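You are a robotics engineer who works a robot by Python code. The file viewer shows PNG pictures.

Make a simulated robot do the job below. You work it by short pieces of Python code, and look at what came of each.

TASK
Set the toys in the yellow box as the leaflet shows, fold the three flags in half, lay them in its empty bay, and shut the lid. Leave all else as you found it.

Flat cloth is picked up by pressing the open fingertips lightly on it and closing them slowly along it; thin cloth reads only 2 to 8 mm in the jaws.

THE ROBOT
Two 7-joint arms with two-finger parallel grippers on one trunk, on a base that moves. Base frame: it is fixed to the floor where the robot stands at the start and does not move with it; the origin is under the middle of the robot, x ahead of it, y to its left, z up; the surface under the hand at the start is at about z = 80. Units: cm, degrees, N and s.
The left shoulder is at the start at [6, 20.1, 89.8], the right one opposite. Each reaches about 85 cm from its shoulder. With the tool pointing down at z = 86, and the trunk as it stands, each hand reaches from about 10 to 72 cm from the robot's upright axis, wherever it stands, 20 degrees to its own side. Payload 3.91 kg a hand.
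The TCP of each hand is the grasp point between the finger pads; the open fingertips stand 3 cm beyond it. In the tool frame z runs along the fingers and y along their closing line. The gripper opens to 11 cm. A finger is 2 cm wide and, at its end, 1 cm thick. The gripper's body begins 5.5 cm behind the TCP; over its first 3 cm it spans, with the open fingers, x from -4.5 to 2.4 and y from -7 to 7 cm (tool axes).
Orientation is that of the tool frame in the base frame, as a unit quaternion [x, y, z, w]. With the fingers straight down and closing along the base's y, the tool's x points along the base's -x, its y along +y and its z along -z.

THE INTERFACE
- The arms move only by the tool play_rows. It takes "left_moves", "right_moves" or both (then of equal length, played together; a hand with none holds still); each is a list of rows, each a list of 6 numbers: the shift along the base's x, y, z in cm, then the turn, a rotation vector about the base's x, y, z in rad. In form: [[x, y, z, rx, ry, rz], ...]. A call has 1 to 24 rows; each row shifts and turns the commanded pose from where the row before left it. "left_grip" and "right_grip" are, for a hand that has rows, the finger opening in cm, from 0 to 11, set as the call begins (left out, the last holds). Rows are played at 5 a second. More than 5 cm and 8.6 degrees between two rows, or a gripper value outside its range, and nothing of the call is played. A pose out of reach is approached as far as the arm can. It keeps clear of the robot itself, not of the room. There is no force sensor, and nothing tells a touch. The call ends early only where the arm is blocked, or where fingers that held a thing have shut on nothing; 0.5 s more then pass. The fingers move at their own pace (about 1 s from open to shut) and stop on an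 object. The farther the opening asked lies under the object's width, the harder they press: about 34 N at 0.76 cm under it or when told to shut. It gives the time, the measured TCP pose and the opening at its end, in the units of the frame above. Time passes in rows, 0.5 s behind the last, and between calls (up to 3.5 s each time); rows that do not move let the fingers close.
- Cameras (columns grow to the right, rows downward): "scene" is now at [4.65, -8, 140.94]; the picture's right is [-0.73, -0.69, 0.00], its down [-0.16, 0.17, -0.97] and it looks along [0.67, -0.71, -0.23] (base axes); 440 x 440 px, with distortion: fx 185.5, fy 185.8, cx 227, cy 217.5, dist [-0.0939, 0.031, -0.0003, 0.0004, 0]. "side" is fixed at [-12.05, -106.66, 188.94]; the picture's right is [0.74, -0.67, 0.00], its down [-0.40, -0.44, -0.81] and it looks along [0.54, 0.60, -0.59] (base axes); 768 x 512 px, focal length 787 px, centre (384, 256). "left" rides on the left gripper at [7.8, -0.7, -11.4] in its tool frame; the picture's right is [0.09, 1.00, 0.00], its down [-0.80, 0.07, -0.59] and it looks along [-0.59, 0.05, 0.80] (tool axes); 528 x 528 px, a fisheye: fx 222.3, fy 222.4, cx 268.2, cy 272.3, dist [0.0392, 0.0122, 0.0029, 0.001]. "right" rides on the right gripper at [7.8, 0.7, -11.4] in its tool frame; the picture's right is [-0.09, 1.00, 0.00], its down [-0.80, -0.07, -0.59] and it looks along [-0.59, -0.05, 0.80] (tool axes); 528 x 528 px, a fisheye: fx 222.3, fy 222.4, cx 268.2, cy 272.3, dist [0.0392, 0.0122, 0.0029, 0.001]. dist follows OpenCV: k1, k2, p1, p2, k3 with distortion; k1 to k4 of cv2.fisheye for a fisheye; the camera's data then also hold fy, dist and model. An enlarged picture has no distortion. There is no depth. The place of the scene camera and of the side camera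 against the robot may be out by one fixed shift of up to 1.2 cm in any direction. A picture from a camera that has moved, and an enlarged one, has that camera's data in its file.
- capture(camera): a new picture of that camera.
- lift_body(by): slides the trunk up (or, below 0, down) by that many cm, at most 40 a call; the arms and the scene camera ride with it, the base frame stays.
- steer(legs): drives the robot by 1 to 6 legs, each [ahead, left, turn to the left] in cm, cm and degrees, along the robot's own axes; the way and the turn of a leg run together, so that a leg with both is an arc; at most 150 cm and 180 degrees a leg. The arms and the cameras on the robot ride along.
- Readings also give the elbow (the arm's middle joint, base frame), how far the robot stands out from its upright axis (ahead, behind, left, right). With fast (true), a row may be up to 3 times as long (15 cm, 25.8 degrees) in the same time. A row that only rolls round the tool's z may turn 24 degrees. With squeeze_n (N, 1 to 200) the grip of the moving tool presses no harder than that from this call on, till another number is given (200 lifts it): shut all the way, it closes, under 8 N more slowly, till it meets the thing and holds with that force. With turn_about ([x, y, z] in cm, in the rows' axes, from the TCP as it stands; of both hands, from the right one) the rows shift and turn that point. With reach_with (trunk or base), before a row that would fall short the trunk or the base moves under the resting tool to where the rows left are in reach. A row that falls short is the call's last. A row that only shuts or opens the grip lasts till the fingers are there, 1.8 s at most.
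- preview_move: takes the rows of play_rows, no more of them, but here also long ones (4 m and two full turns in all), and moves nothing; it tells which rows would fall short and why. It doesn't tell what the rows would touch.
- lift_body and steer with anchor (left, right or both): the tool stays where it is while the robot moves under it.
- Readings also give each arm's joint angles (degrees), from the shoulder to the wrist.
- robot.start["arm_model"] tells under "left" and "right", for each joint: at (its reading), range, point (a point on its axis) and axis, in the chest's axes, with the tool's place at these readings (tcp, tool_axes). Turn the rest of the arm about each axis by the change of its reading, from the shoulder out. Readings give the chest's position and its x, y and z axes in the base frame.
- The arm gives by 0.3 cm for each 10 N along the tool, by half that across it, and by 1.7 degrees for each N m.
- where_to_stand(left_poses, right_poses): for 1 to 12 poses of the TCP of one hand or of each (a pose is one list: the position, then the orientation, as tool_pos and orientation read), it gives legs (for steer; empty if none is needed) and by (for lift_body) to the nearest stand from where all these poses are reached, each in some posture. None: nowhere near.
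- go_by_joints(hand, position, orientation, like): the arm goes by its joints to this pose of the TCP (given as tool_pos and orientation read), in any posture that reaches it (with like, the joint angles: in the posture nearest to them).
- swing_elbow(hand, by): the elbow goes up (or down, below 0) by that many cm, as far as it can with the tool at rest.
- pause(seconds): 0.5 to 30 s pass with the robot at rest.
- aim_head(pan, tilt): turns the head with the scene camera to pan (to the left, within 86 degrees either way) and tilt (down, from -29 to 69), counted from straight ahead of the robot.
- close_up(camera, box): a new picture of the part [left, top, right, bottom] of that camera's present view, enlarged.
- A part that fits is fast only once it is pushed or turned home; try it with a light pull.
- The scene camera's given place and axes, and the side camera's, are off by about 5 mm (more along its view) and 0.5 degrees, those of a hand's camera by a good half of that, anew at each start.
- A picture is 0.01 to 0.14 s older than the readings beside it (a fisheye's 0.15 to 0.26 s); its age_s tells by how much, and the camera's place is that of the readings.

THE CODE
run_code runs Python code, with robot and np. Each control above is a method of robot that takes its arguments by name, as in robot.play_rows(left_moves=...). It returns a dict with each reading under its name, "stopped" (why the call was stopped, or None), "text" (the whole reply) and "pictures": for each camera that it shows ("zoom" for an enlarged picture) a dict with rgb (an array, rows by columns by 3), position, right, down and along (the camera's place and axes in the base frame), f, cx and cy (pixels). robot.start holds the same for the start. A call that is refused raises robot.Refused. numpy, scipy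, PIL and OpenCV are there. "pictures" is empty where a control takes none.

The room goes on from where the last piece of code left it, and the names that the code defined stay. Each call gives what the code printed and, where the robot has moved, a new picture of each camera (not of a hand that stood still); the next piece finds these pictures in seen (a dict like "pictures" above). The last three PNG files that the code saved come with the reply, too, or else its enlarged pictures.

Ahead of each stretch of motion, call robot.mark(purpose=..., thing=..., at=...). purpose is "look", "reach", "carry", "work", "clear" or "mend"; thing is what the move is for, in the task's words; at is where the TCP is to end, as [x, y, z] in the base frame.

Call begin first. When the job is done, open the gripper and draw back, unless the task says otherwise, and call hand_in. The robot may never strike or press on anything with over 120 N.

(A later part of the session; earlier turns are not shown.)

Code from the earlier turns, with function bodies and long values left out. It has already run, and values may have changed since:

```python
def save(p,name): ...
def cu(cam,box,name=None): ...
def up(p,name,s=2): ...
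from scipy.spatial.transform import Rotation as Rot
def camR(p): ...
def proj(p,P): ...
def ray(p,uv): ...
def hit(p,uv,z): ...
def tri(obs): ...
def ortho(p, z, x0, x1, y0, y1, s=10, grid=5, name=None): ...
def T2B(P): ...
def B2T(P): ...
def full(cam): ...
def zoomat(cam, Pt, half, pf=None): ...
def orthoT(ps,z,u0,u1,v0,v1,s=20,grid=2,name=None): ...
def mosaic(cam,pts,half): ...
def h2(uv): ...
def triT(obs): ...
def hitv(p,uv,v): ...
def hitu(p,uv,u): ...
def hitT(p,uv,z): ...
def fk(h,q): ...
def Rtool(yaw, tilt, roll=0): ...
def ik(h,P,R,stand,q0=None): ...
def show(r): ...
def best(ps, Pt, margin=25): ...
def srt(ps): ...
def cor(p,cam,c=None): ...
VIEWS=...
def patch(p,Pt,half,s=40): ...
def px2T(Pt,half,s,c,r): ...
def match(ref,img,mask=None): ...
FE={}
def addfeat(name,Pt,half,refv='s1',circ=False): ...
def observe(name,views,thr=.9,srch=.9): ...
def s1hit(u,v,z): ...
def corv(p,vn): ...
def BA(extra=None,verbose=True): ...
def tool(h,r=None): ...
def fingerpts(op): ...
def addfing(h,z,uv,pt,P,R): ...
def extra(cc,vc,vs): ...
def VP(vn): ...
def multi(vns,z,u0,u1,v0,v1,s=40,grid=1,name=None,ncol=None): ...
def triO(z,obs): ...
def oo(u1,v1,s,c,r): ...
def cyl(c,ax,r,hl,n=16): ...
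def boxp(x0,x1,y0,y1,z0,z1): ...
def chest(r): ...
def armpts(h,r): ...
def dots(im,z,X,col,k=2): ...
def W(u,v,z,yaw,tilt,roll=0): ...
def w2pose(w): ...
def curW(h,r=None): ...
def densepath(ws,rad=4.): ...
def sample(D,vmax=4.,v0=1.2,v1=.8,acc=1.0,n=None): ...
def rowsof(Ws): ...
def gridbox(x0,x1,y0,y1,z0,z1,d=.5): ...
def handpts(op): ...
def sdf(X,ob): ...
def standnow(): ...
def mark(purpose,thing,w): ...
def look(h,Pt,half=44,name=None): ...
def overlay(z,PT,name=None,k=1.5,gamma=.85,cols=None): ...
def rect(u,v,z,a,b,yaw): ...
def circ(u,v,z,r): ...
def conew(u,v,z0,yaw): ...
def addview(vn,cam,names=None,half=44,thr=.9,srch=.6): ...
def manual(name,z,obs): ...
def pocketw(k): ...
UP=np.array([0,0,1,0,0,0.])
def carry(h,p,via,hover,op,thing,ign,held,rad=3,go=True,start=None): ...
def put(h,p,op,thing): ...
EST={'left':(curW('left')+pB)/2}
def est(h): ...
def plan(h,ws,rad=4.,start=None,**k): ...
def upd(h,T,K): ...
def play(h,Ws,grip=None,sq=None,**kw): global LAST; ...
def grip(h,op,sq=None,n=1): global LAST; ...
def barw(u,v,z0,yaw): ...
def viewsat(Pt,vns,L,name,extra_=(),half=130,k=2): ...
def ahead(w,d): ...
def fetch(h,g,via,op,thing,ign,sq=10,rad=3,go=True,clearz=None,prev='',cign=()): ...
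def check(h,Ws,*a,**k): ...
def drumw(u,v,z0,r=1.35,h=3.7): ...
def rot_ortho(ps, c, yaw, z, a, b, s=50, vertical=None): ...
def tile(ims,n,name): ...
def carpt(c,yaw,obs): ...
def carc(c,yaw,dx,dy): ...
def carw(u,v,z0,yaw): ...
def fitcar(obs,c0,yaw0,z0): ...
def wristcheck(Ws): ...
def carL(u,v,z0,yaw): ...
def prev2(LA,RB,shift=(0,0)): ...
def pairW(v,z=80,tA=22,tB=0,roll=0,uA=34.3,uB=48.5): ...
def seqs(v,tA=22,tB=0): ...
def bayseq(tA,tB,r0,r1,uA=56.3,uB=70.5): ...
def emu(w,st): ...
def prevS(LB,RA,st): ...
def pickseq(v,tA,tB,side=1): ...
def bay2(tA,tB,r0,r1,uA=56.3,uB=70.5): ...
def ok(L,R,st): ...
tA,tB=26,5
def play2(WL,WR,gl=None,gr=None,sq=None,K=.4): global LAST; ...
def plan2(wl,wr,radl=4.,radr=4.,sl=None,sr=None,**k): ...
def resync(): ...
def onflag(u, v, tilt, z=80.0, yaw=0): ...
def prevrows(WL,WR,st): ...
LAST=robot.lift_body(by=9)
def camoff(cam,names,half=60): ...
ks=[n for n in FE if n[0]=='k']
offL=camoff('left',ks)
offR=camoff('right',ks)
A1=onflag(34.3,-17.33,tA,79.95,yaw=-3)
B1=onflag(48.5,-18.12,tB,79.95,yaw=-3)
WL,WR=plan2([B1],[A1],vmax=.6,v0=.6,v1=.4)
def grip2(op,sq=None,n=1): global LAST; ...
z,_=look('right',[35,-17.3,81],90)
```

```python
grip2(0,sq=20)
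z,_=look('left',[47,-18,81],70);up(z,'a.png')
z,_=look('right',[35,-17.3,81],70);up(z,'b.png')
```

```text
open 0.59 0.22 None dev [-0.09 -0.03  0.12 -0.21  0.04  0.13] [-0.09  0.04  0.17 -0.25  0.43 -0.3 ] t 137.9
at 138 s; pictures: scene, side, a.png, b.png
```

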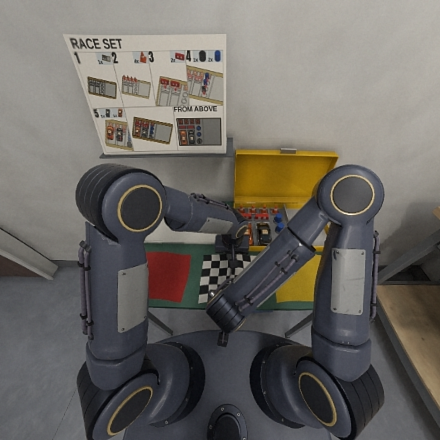

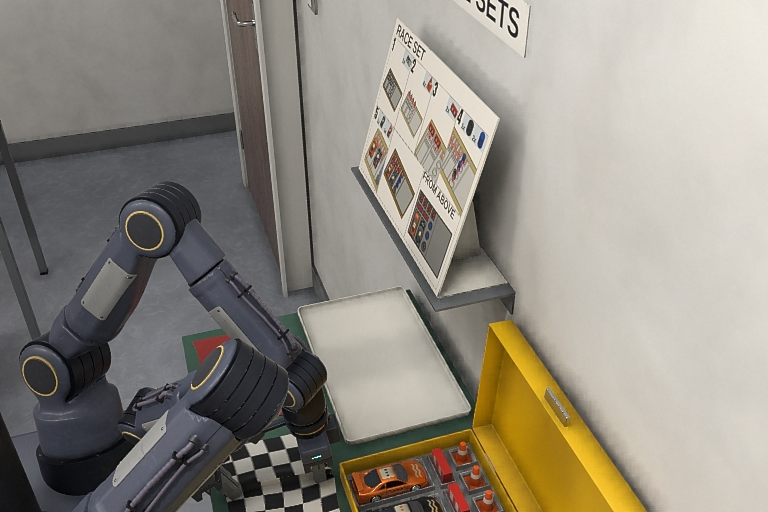

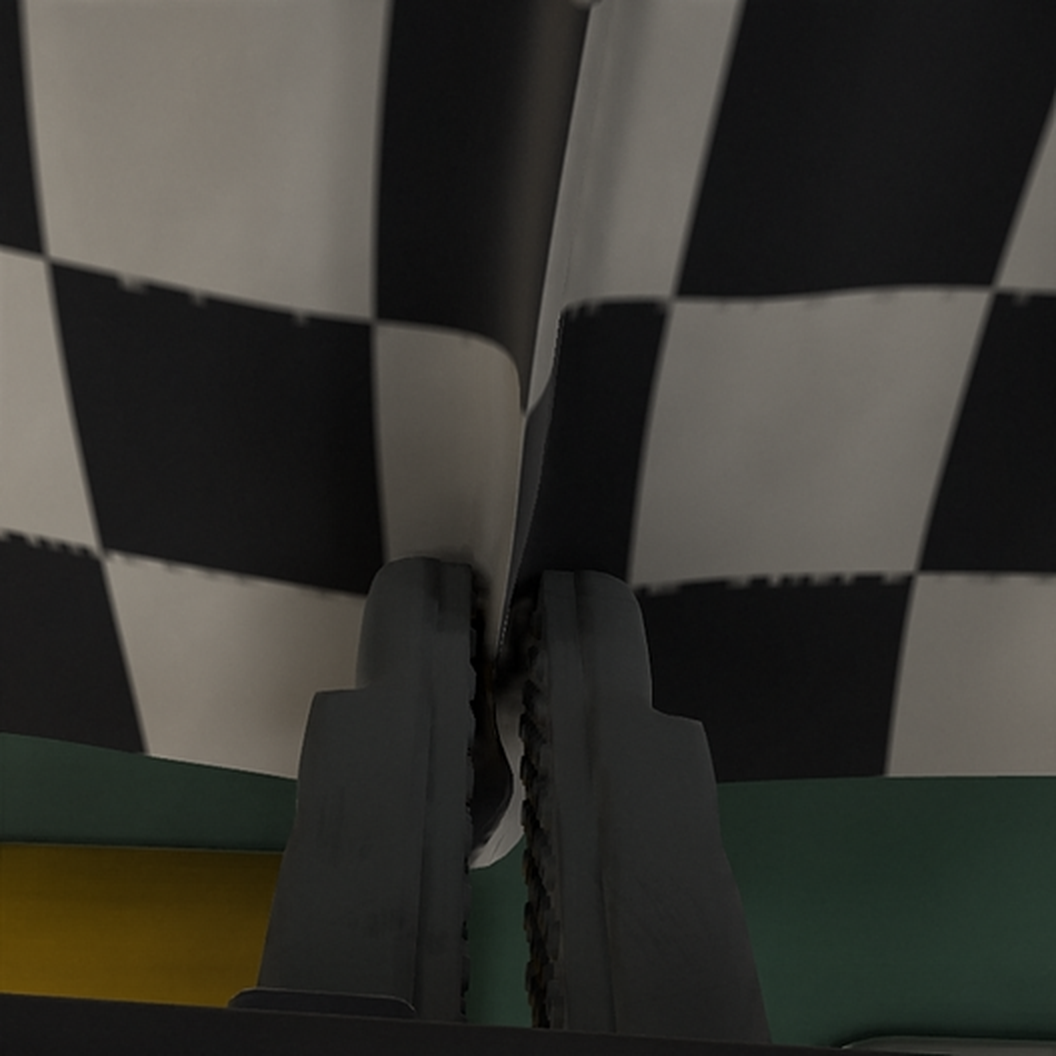

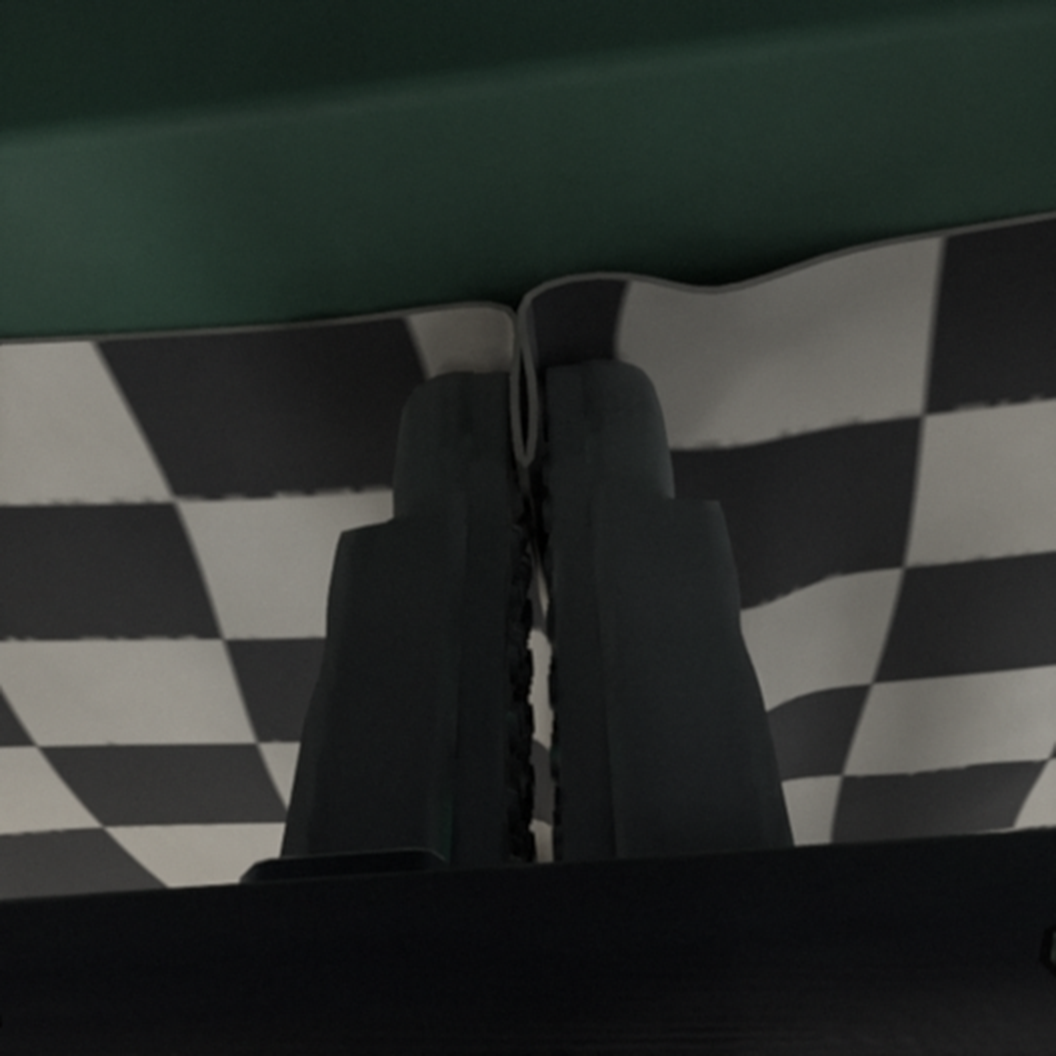

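```python
mark('work','chequered flag',B1+15.5*UP)
WL,WR=plan2([B1+15.5*UP],[A1+15.5*UP],vmax=1.8,v0=.6,v1=.6,acc=.4)
print(robot.preview_move(left_moves=rowsof(WL),right_moves=rowsof(WR))['text'])
play2(WL,WR)
z,_=look('right',[36,-17.3,89],130);up(z,'b.png')
z=zoomat('side',[41,-17.7,90],70);up(z,'a.png',1)
```

```text
every row is in reach
left at [ 48.54 -18.16  95.54  -3.21   5.04   0.13] err [-0.03 -0.04  0.   -0.21  0.04  0.13] open 0.59 q [-41.0, 31.5, -3.7, 92.0, -18.5, 66.0, 42.4] elbow [ 25.35   2.32 129.9 ]
right at [ 34.55 -17.32  95.83  -3.21  26.05  -0.16] err [-0.1   0.01 -0.05 -0.21  0.05 -0.16] open 0.22 q [-8.4, 24.0, 66.6, 125.8, -55.7, 73.6, 105.5] elbow [ 25.75 -45.64 128.5 ]
t 140.6 chest z 98.79
at 141 s; pictures: scene, right, left, side, b.png, a.png
```

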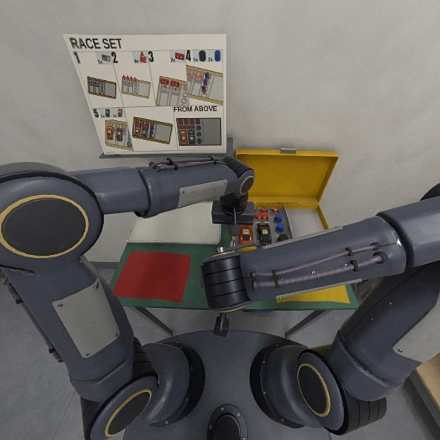

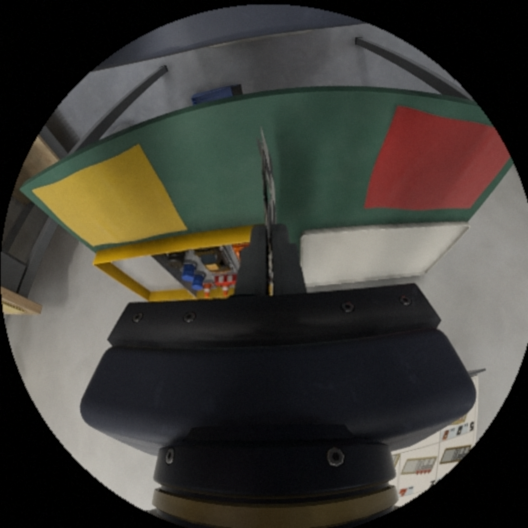

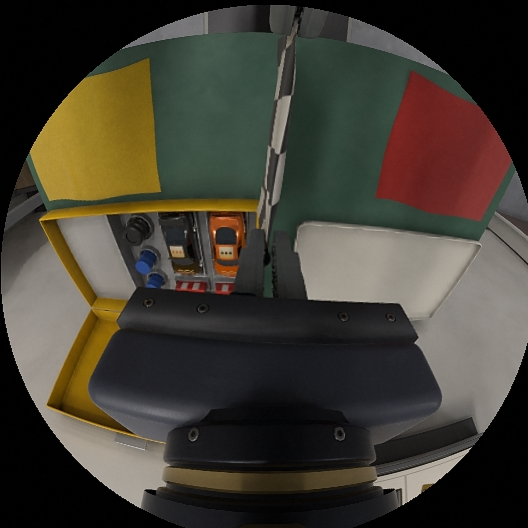

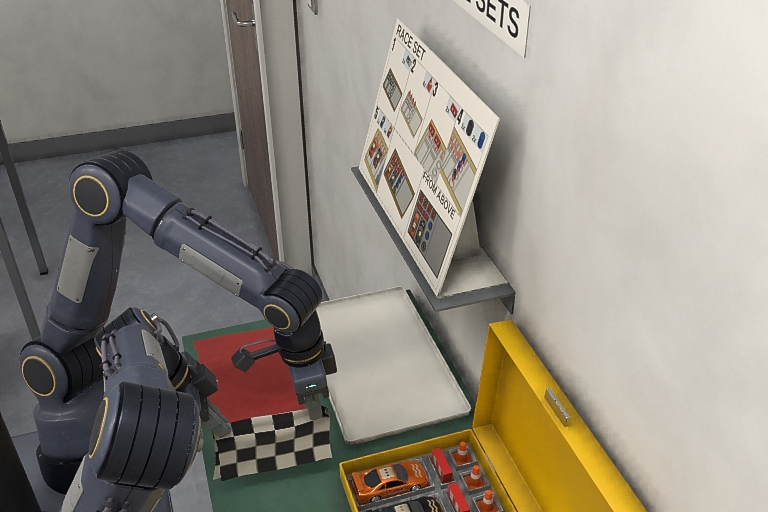

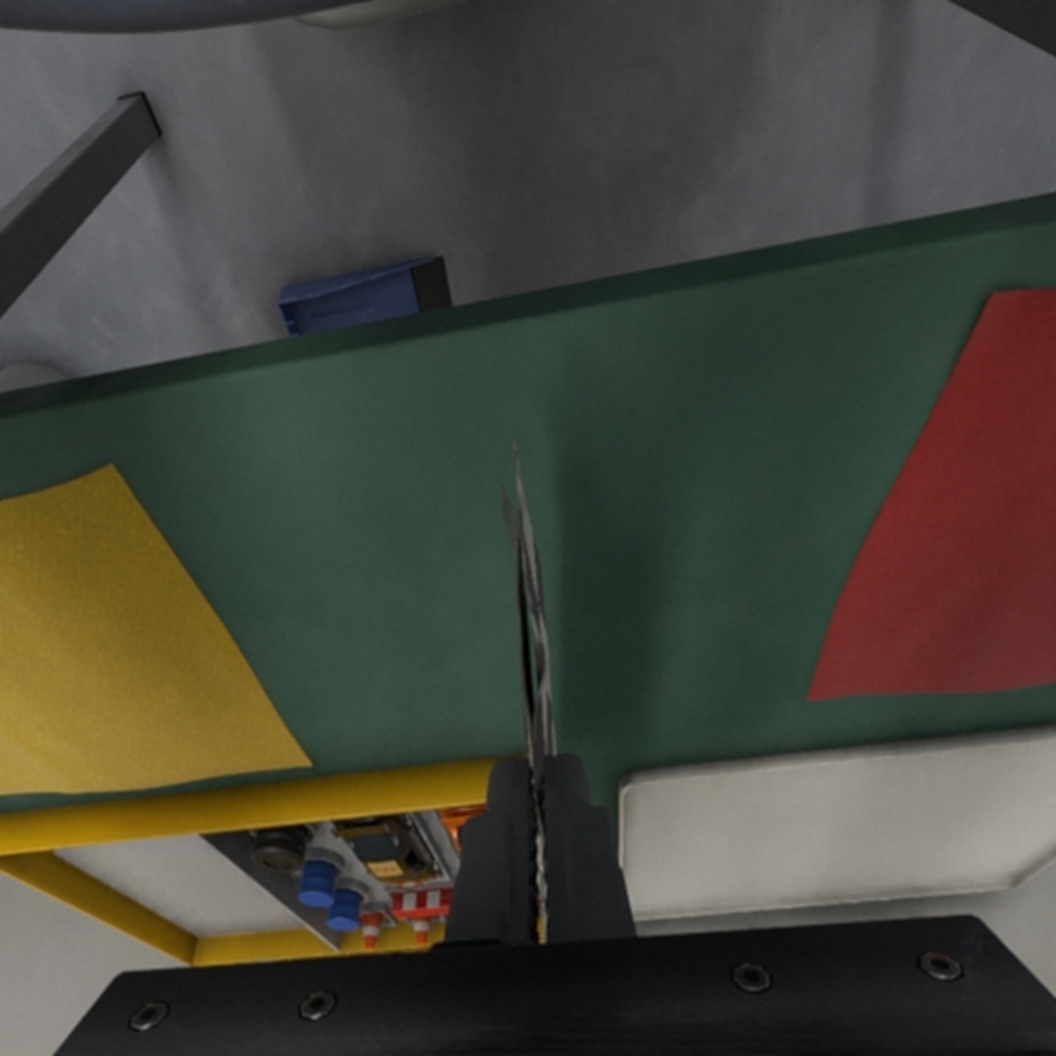

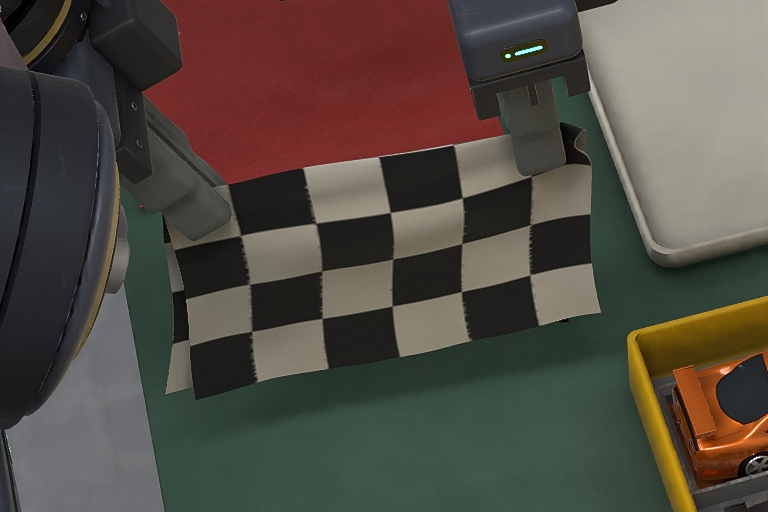

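```python
zs_=corv(z,'d1')
for uv,v in(((195,399),-17.3),((165,394),-17.1),((600,313),-18.2),((399,357),-17.7),((379,157),-17.7),((566,123),-18.2)): print(hitv(zs_,uv,v))
def pairstate():
    B,A=est('left'),est('right');d=B[:3]-A[:3]
    return (A+B)/2,d
def rigid(C0,B0,A0,Cs):
    # Cs: rows of [u,v,z,yaw,0,roll] for the middle of the ridge; both hands ride rigidly
    def Rp(c): return Rot.from_euler('z',c[3],degrees=True).as_matrix()@Rot.from_euler('x',c[5],degrees=True).as_matrix()
    out=[]
    for H in(B0,A0):
        loc=Rp(C0).T@(H[:3]-C0[:3])
        out.append(np.array([np.r_[c[:3]+Rp(c)@loc,H[3]+c[3]-C0[3],H[4],H[5]+c[5]-C0[5]] for c in Cs]))
    return out
def pairC(B,A):
    d=B[:3]-A[:3];return np.r_[(A[:3]+B[:3])/2,np.degrees(np.arctan2(d[1],d[0])),0,(A[5]+B[5])/2]
def planP(cs,rad=4.,B0=None,A0=None,**k):
    B0=est('left') if B0 is None else B0;A0=est('right') if A0 is None else A0
    C0=pairC(B0,A0);Cs=sample(densepath([C0]+cs,rad),**k)
    return rigid(C0,B0,A0,Cs)
def moved(w,st):
    now=np.array(standnow());dh=st[2]-now[2]
    p=Rot.from_euler('z',dh,degrees=True).as_matrix()@(w[:3]-[now[0],now[1],now[3]])+[st[0],st[1],st[3]]
    return np.r_[p,w[3]+dh,w[4],w[5]]
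def PC(u,v,z,roll,yaw=-.5): return np.array([u,v,z,yaw,0,roll],float)
LAY=[PC(63.4,-56.3,95.5,-25),PC(63.4,-56.8,91.3,-28),PC(63.4,-53,88,-30),PC(63.4,-46.5,82.8,-30),PC(63.4,-43.5,88,-30)]
for st in((5.5,-29,-24,98.8),(5.5,-31,-24,98.8),(5.5,-27,-24,98.8),(3.5,-29,-24,98.8),(5.5,-29,-18,98.8),(5.5,-32,-18,98.8)):
    B0,A0=moved(est('left'),st),moved(est('right'),st)
    WL,WR=rigid(pairC(B0,A0),B0,A0,np.array([pairC(B0,A0)]+LAY))
    print(st,pairC(B0,A0),prevrows(WL,WR,st))
```

```text
[ 32.45 -17.3   84.38]
[ 31.24 -17.1   84.98]
[ 50.77 -18.2   84.04]
[ 41.53 -17.7   84.06]
[ 41.76 -17.7   97.03]
[ 49.81 -18.2   96.83]
(5.5, -29, -24, 98.8) [ 37.39 -44.3   95.71 -27.5    0.    -0.01] every row is in reach
(5.5, -31, -24, 98.8) [ 37.39 -46.3   95.71 -27.5    0.    -0.01] every row is in reach
(5.5, -27, -24, 98.8) [ 37.39 -42.3   95.71 -27.5    0.    -0.01] every row is in reach
(3.5, -29, -24, 98.8) [ 35.39 -44.3   95.71 -27.5    0.    -0.01] every row is in reach
(5.5, -29, -18, 98.8) [ 38.82 -40.88  95.71 -21.5    0.    -0.01] every row is in reach
(5.5, -32, -18, 98.8) [ 38.82 -43.88  95.71 -21.5    0.    -0.01] every row is in reach
at 141 s; pictures: scene, side
```

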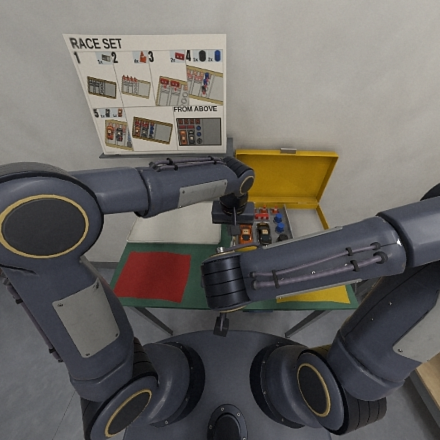

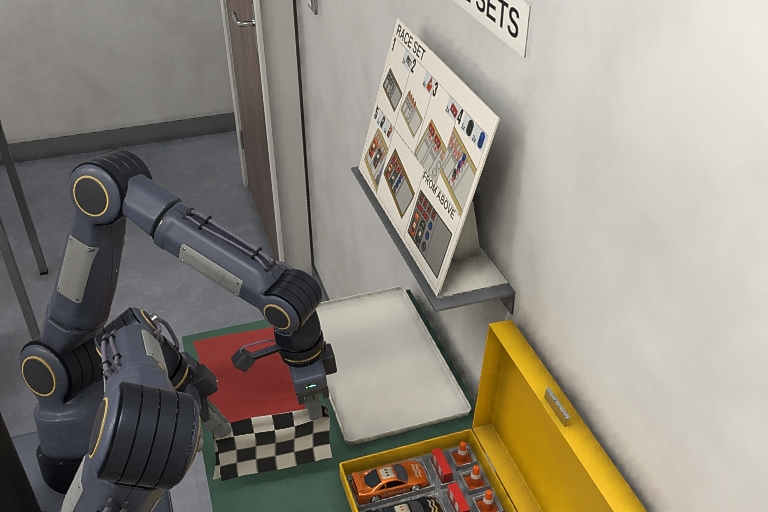

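```python
def legto(st):
    now=np.array(standnow());d=Rot.from_euler('z',-now[2],degrees=True).as_matrix()[:2,:2]@(np.array(st[:2])-now[:2])
    th=st[2]-now[2];t=np.radians(th)
    d=Rot.from_euler('z',-t/2).as_matrix()[:2,:2]@d/np.sinc(t/2/np.pi)
    return [round(float(d[0]),2),round(float(d[1]),2),round(float(th),2)]
def drive(st):
    global LAST
    leg=legto(st);print('leg',leg);LAST=robot.steer(legs=[leg]);print(LAST['stopped']);resync()
    return not LAST['stopped']
BAY=(5.2,-29.5,-22,98.8)
mark('carry','chequered flag',W(70.9,-56.8,92.5,0,5,-28))
if drive(BAY):
    WL,WR=planP([PC(48,-51,97.6,-10,-12),PC(63.9,-56.3,97.2,-26),PC(63.9,-56.6,92.6,-28)],rad=[8,3],vmax=2.6,acc=.4,v0=.7,v1=.5)
    check('left',WL,.6,lim=2.5);check('right',WR,.3,lim=2.5)
    print(robot.preview_move(left_moves=rowsof(WL)[:24],right_moves=rowsof(WR)[:24])['text'],LAST['left_opening'],LAST['right_opening'])
```

```text
leg [1.4, -12.71, -22.17]
stopped in leg 1: the robot was blocked (the scanner: something stands in the base's way); the commanded pose is now the measured one
left [ 44.35 -45.3   95.57 -24.18   4.98   0.06]
right [ 31.59 -39.49  95.83 -24.18  26.07  -0.15]
stand [  5.32 -28.9  -20.78  98.79]
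at 147 s; pictures: scene, right, left, side
```

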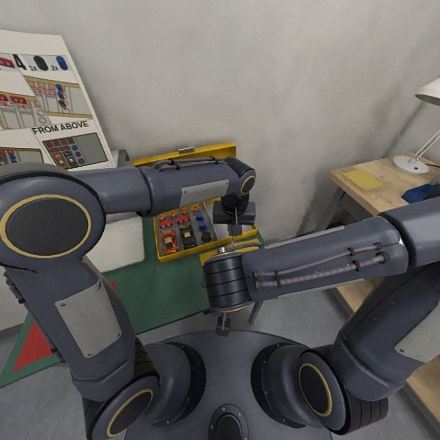

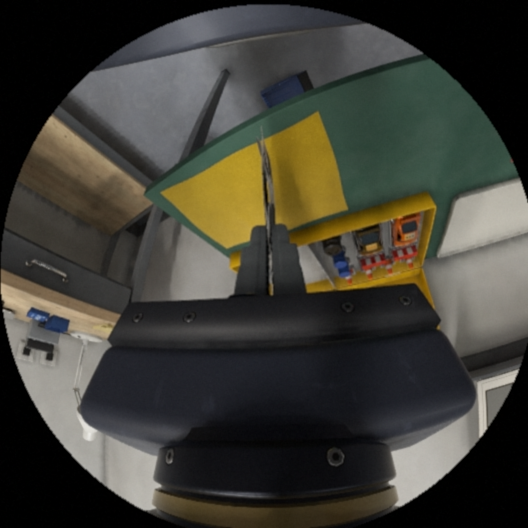

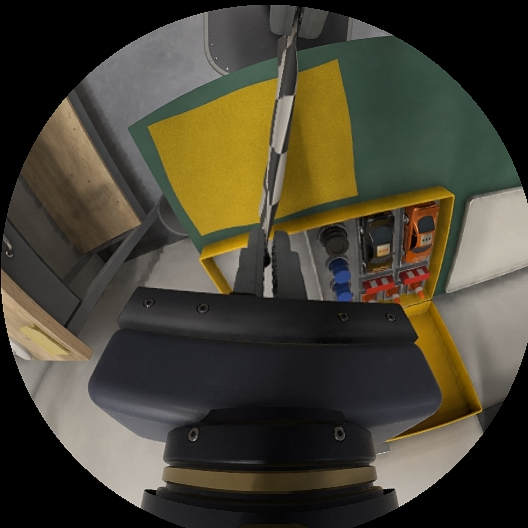

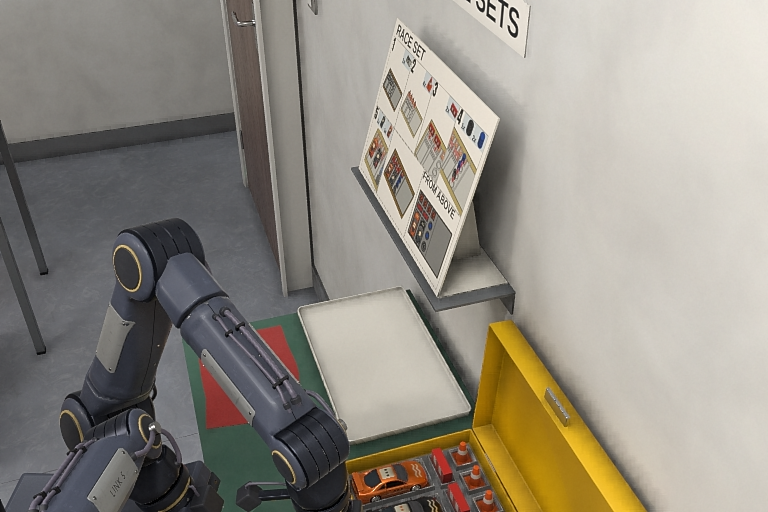

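```python
print(LAST['text'][:900])
pf=full('left');Z=[cor(p,'left') for p in [pf]+[zoomat('left',P_,70,pf) for P_ in([55,-30,81],[45,-36,80],[40,-54,80])]]
orthoT(Z,80.08,28,70,-64,-16,22,2,'a.png')
WL,WR=planP([PC(48,-51,97.6,-10,-12),PC(63.9,-56.3,97.2,-26),PC(63.9,-56.6,92.6,-28)],rad=[8,3],vmax=2.6,acc=.4,v0=.7,v1=.5)
check('left',WL,.6,lim=2.5);check('right',WR,.3,lim=2.5)
print(len(WL),robot.preview_move(left_moves=rowsof(WL)[:24],right_moves=rowsof(WR)[:24])['text'],LAST['left_opening'],LAST['right_opening'])
W2L,W2R=planP([PC(63.9,-55.3,91,-29),PC(63.9,-50.5,87.3,-30),PC(63.9,-46.5,82.2,-30)],B0=WL[-1],A0=WR[-1],vmax=1.2,v0=.6,v1=.5)
check('left',W2L,2.5,lim=2.5);check('right',W2R,2.5,lim=2.5)
print(robot.preview_move(left_moves=rowsof(np.vstack([WL[::3],W2L[::2],W2L[-1:]])),right_moves=rowsof(np.vstack([WR[::3],W2R[::2],W2R[-1:]])))['text'])
```

```text
clock: 146.8
left_tool_pos: [22.64, -58.96, 98.56]
left_orientation: [0.402, 0.914, -0.017, 0.04]
left_opening: 0.59
left_joint angles: [-41.1, 31.5, -3.7, 91.9, -18.5, 66.0, 42.5]
left_elbow: [20.5, -28.3, 129.9]
right_tool_pos: [12.51, -47.79, 98.52]
right_orientation: [0.392, 0.892, -0.092, 0.206]
right_opening: 0.22
right_joint angles: [-8.4, 24.0, 66.6, 125.8, -55.7, 73.6, 105.6]
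right_elbow: [-12.6, -62.9, 128.5]
trunk travel left (down, up): [-43.2, 15.8]
robot x, y, heading: [-6.41, -28.91, -43.9]
stands out: [46.0, 29.0, 30.0, 36.0]
chest position: [-6.55, -28.65, 98.79]
chest axes: [[0.7184, -0.6957, -0.0014], [0.6957, 0.7184, 0.0002], [0.0009, -0.0011, 1.0]]
head pan, tilt: [-0.1, 48.0]
stopped in leg 1: the robot was blocked (the scanner: something stands in the base's way); the commanded pose is now the measured one
rows 51 ik err 0.0 q [-16.  67.   1.  30.  -1.  67.  36.] {'lidtop': (2.15, 45)}
rows 51 ik err 0.0 q [  2.  48.  47.  93. -90.  75.  46.] {}
18 every row is in reach 0.59 0.22
rows 39 ik err 0.0 q [-1. 59.  8. 62. -2. 45. 25.] {'lidtop': (2.32, 0), 'div': (-0.07, 39), 'table': (0.95, 39), 'rims': (2.34, 39), 'c4': (2.37, 39), 'd1': (2.28, 39)}
rows 39 ik err 0.0 q [-14.  63.  35.  92. -96.  75.  65.] {'div': (-0.01, 39), 'table': (0.86, 39), 't': (1.63, 39), 'wallF': (1.86, 39), 'rims': (2.39, 39)}
every row is in reach
at 147 s; pictures: scene, side, a.png
```

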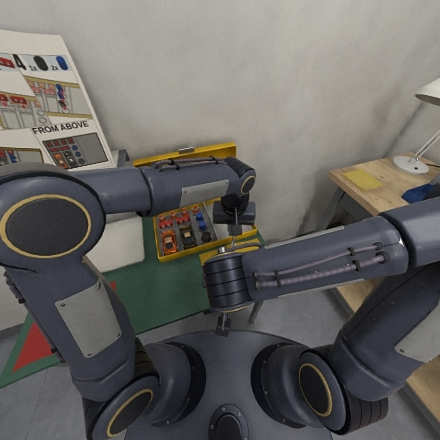

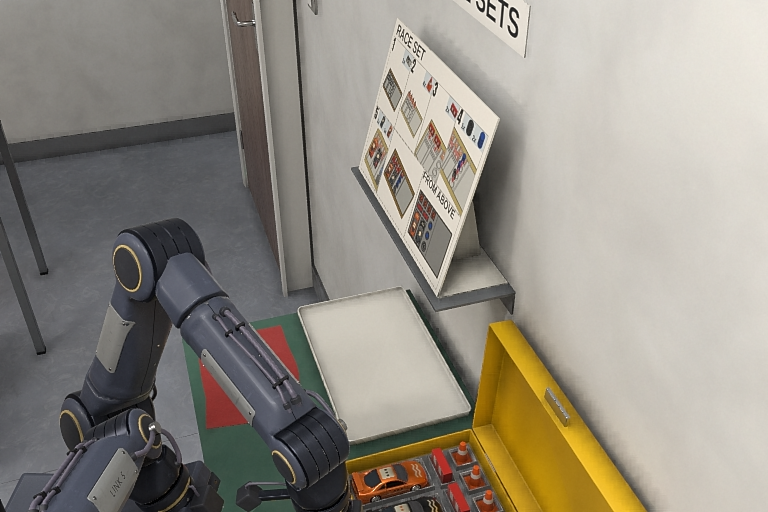

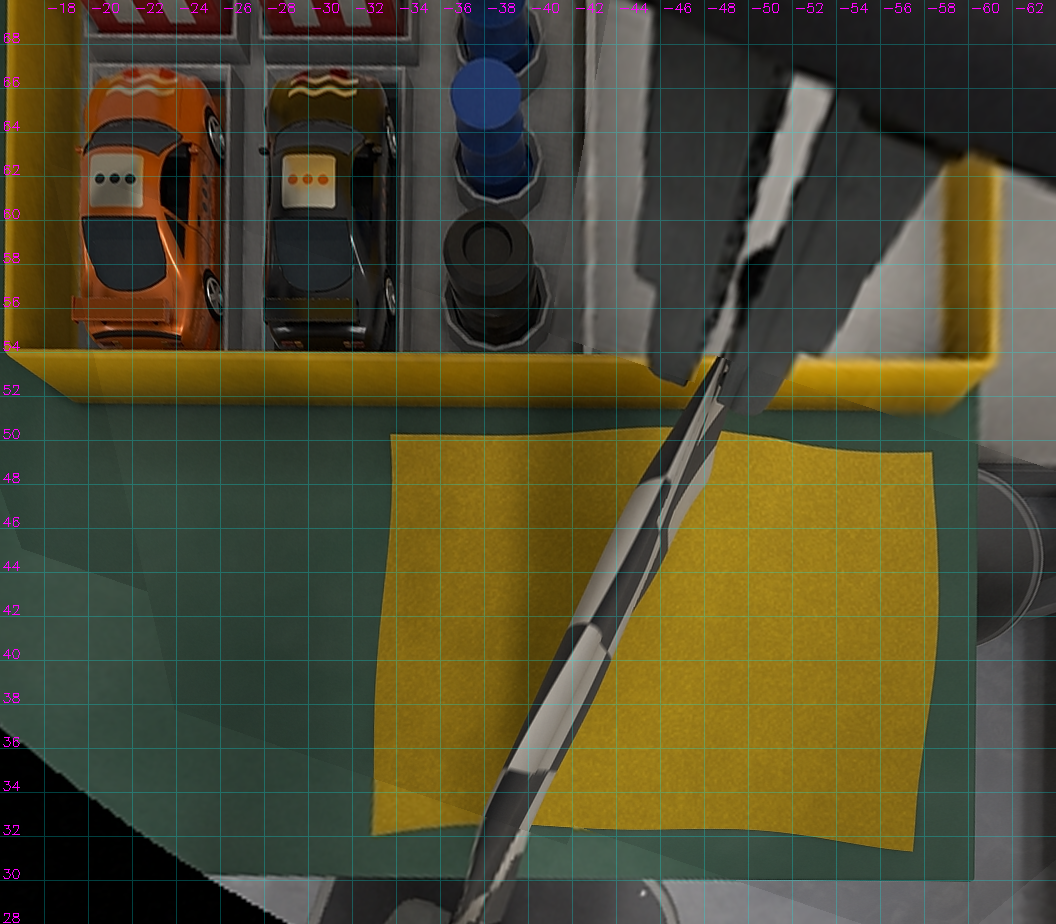

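```python
mark('carry','chequered flag',WL[-1])
play2(WL,WR)
z,_=look('right',[57,-56.5,85],130);up(z,'b.png')
z,_=look('left',[66,-56.5,85],130);up(z,'a.png')
```

```text
left at [ 70.95 -56.75  92.48  -0.15   5.31 -27.92] err [ 0.04 -0.03 -0.01  0.05  0.32 -0.03] open 0.59 q [-16.4, 66.2, 0.5, 32.3, -0.3, 66.2, 35.8] elbow [ 44.48 -25.92 114.6 ]
right at [ 56.97 -56.51  92.72  -0.07  26.11 -27.97] err [ 0.08 -0.03  0.01  0.14  0.03  0.14] open 0.22 q [1.7, 47.9, 46.6, 93.2, -89.9, 75.2, 46.2] elbow [ 24.11 -66.6  119.8 ]
t 150.8 chest z 98.77
at 151 s; pictures: scene, right, left, side, b.png, a.png
```

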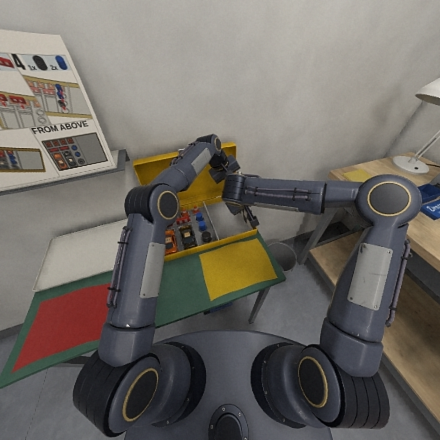

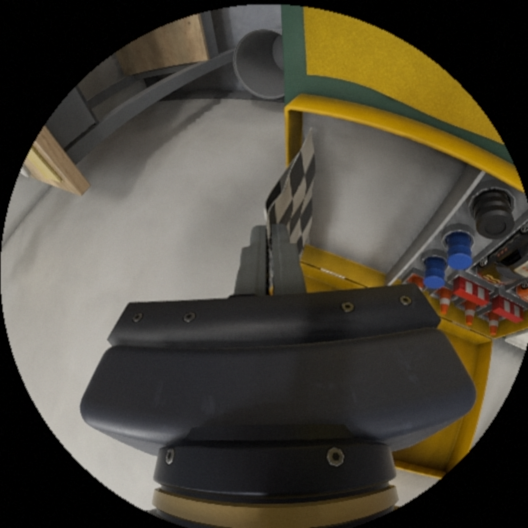

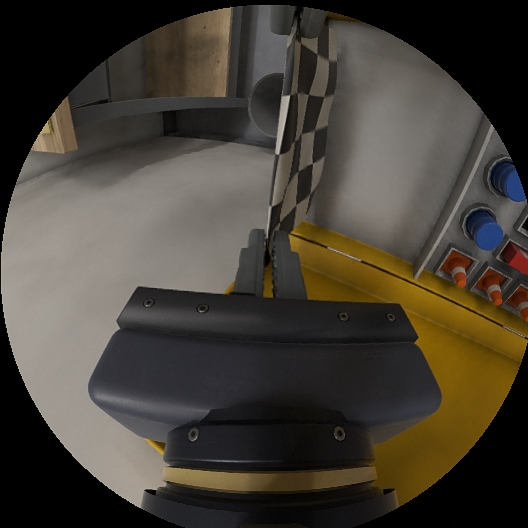

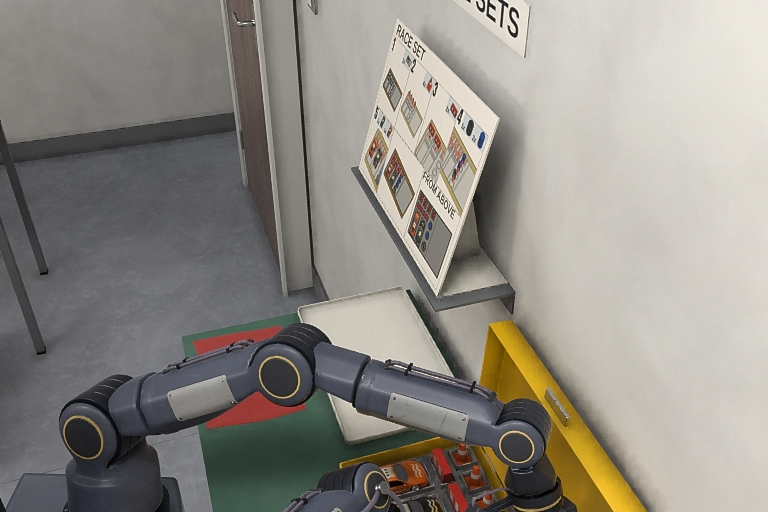

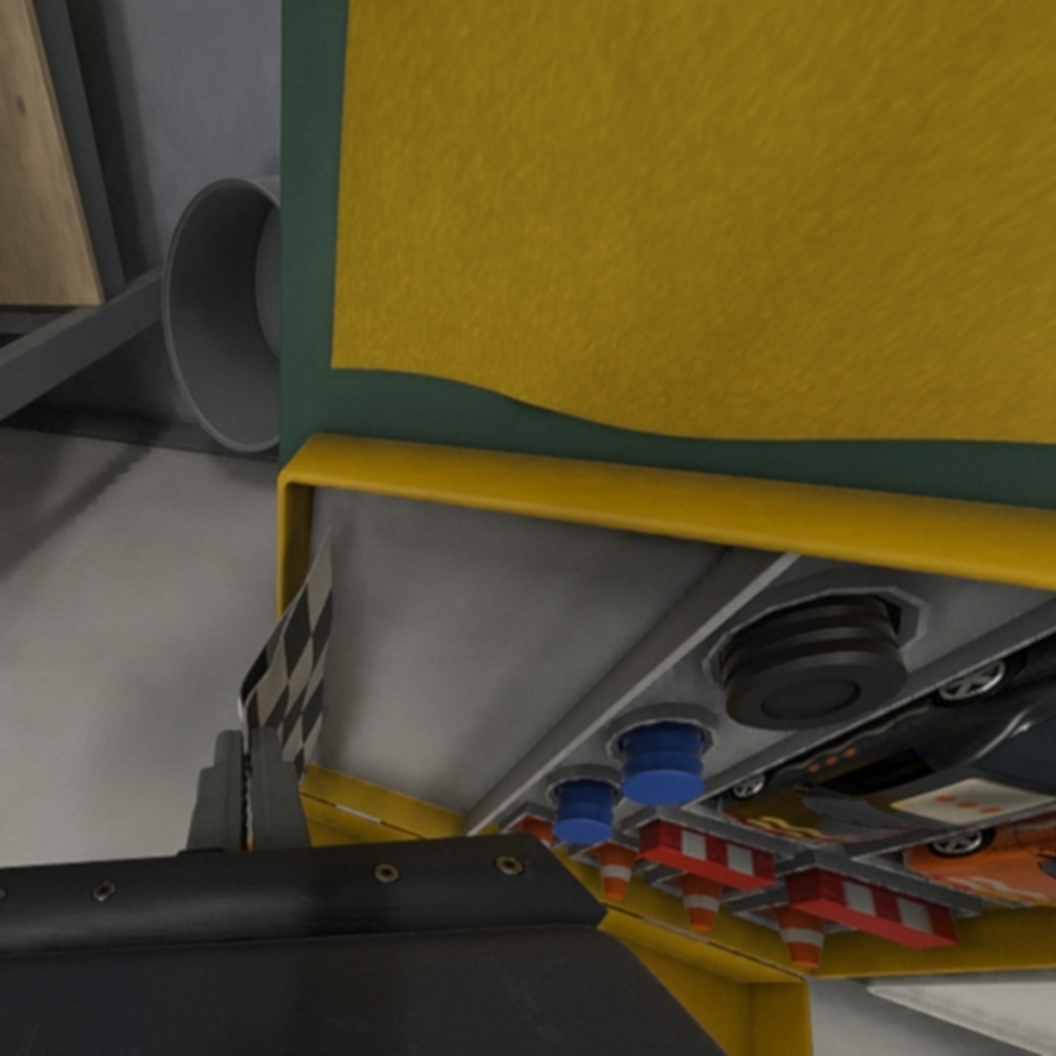

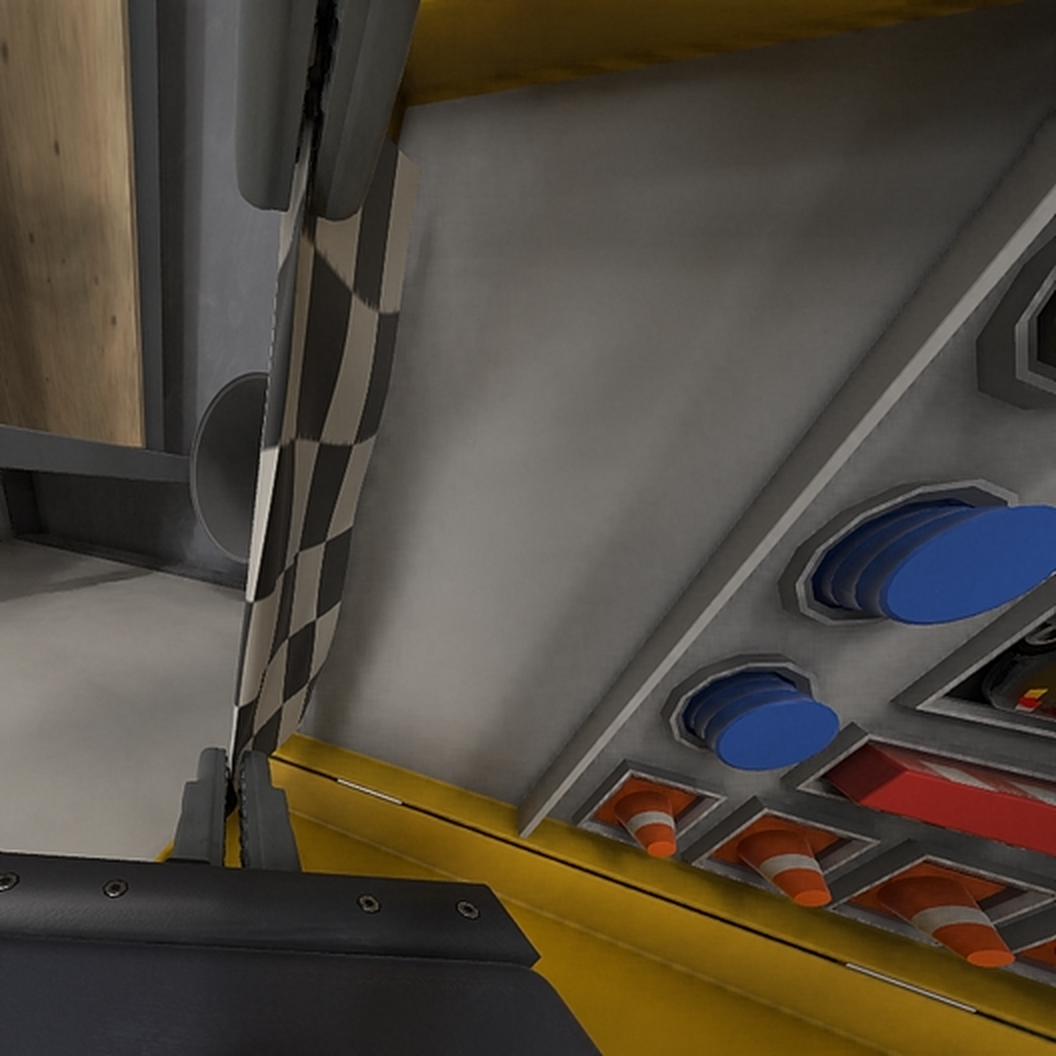

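```python
zl_=z;zr_,_=look('right',[57,-56.5,85],130)
print(triT([(zl_,h2((420,168))),(zr_,h2((331,527)))]))
print([hitT(zl_,h2(uv),80.9) for uv in((399,313),(376,440),(354,527),(338,600),(320,675))])
print('walls',hitT(zl_,h2((407,107)),80.28),hitT(zl_,h2((299,733)),80.28),hitT(zl_,h2((490,795)),80.28))
```

```text
(array([ 53.69, -57.09,  82.3 ]), [0.01, 0.01])
[array([ 56.22, -57.07,  80.9 ]), array([ 59.71, -56.79,  80.9 ]), array([ 62.8 , -56.85,  80.9 ]), array([ 66.01, -56.78,  80.9 ]), array([ 70.16, -56.79,  80.9 ])]
walls [ 51.83 -58.54  80.28] [ 74.69 -57.46  80.28] [ 74.69 -44.72  80.28]
at 151 s; pictures: 796_zoom.png
```

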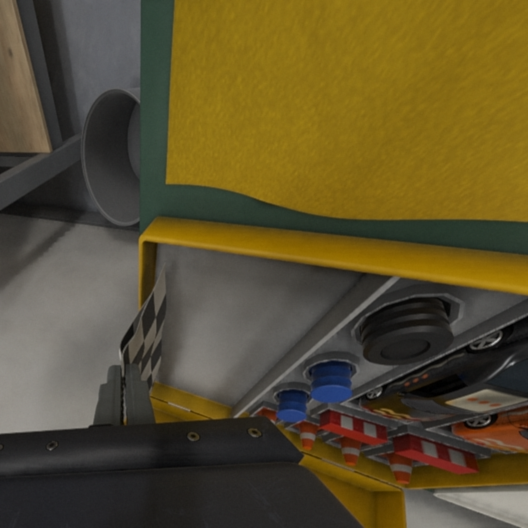

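```python
LAYP=[PC(63.9,-56.3,91.0,-28.5),PC(63.9,-51.7,86.7,-30),PC(63.9,-47.1,82.7,-30)]
WL,WR=planP(LAYP,rad=[1,3],vmax=1.2,v0=.6,v1=.5)
check('left',WL,2.0,lim=1.5);check('right',WR,2.0,lim=1.5)
mark('carry','chequered flag',WL[-1])
play2(WL,WR)
z,_=look('right',[58,-50,81],100);up(z,'b.png')
pf=full('scene');z=zoomat('scene',[63,-51,81],35,pf);up(z,'a.png')
```

```text
rows 39 ik err 0.0 q [-3. 58.  4. 61.  2. 45. 23.] {'div': (0.87, 39)}
rows 39 ik err 0.0 q [-10.  64.  40.  93. -99.  78.  64.] {'div': (0.99, 39), 'table': (1.49, 39)}
left at [ 70.92 -47.14  82.57   0.69   4.67 -29.95] err [ 0.02  0.02 -0.02  0.38 -0.44 -0.02] open 0.59 q [-3.1, 58.1, 4.0, 61.4, 2.4, 45.0, 23.1] elbow [ 46.37 -17.92 116.2 ]
right at [ 56.88 -46.98  82.8    0.44  26.13 -30.07] err [-0.02  0.05 -0.02  0.1   0.05  0.01] open 0.22 q [-10.1, 64.1, 40.4, 93.1, -99.4, 78.7, 63.9] elbow [ 31.58 -60.44 114.6 ]
t 154.0 chest z 98.88
at 154 s; pictures: scene, right, left, side, b.png, a.png
```

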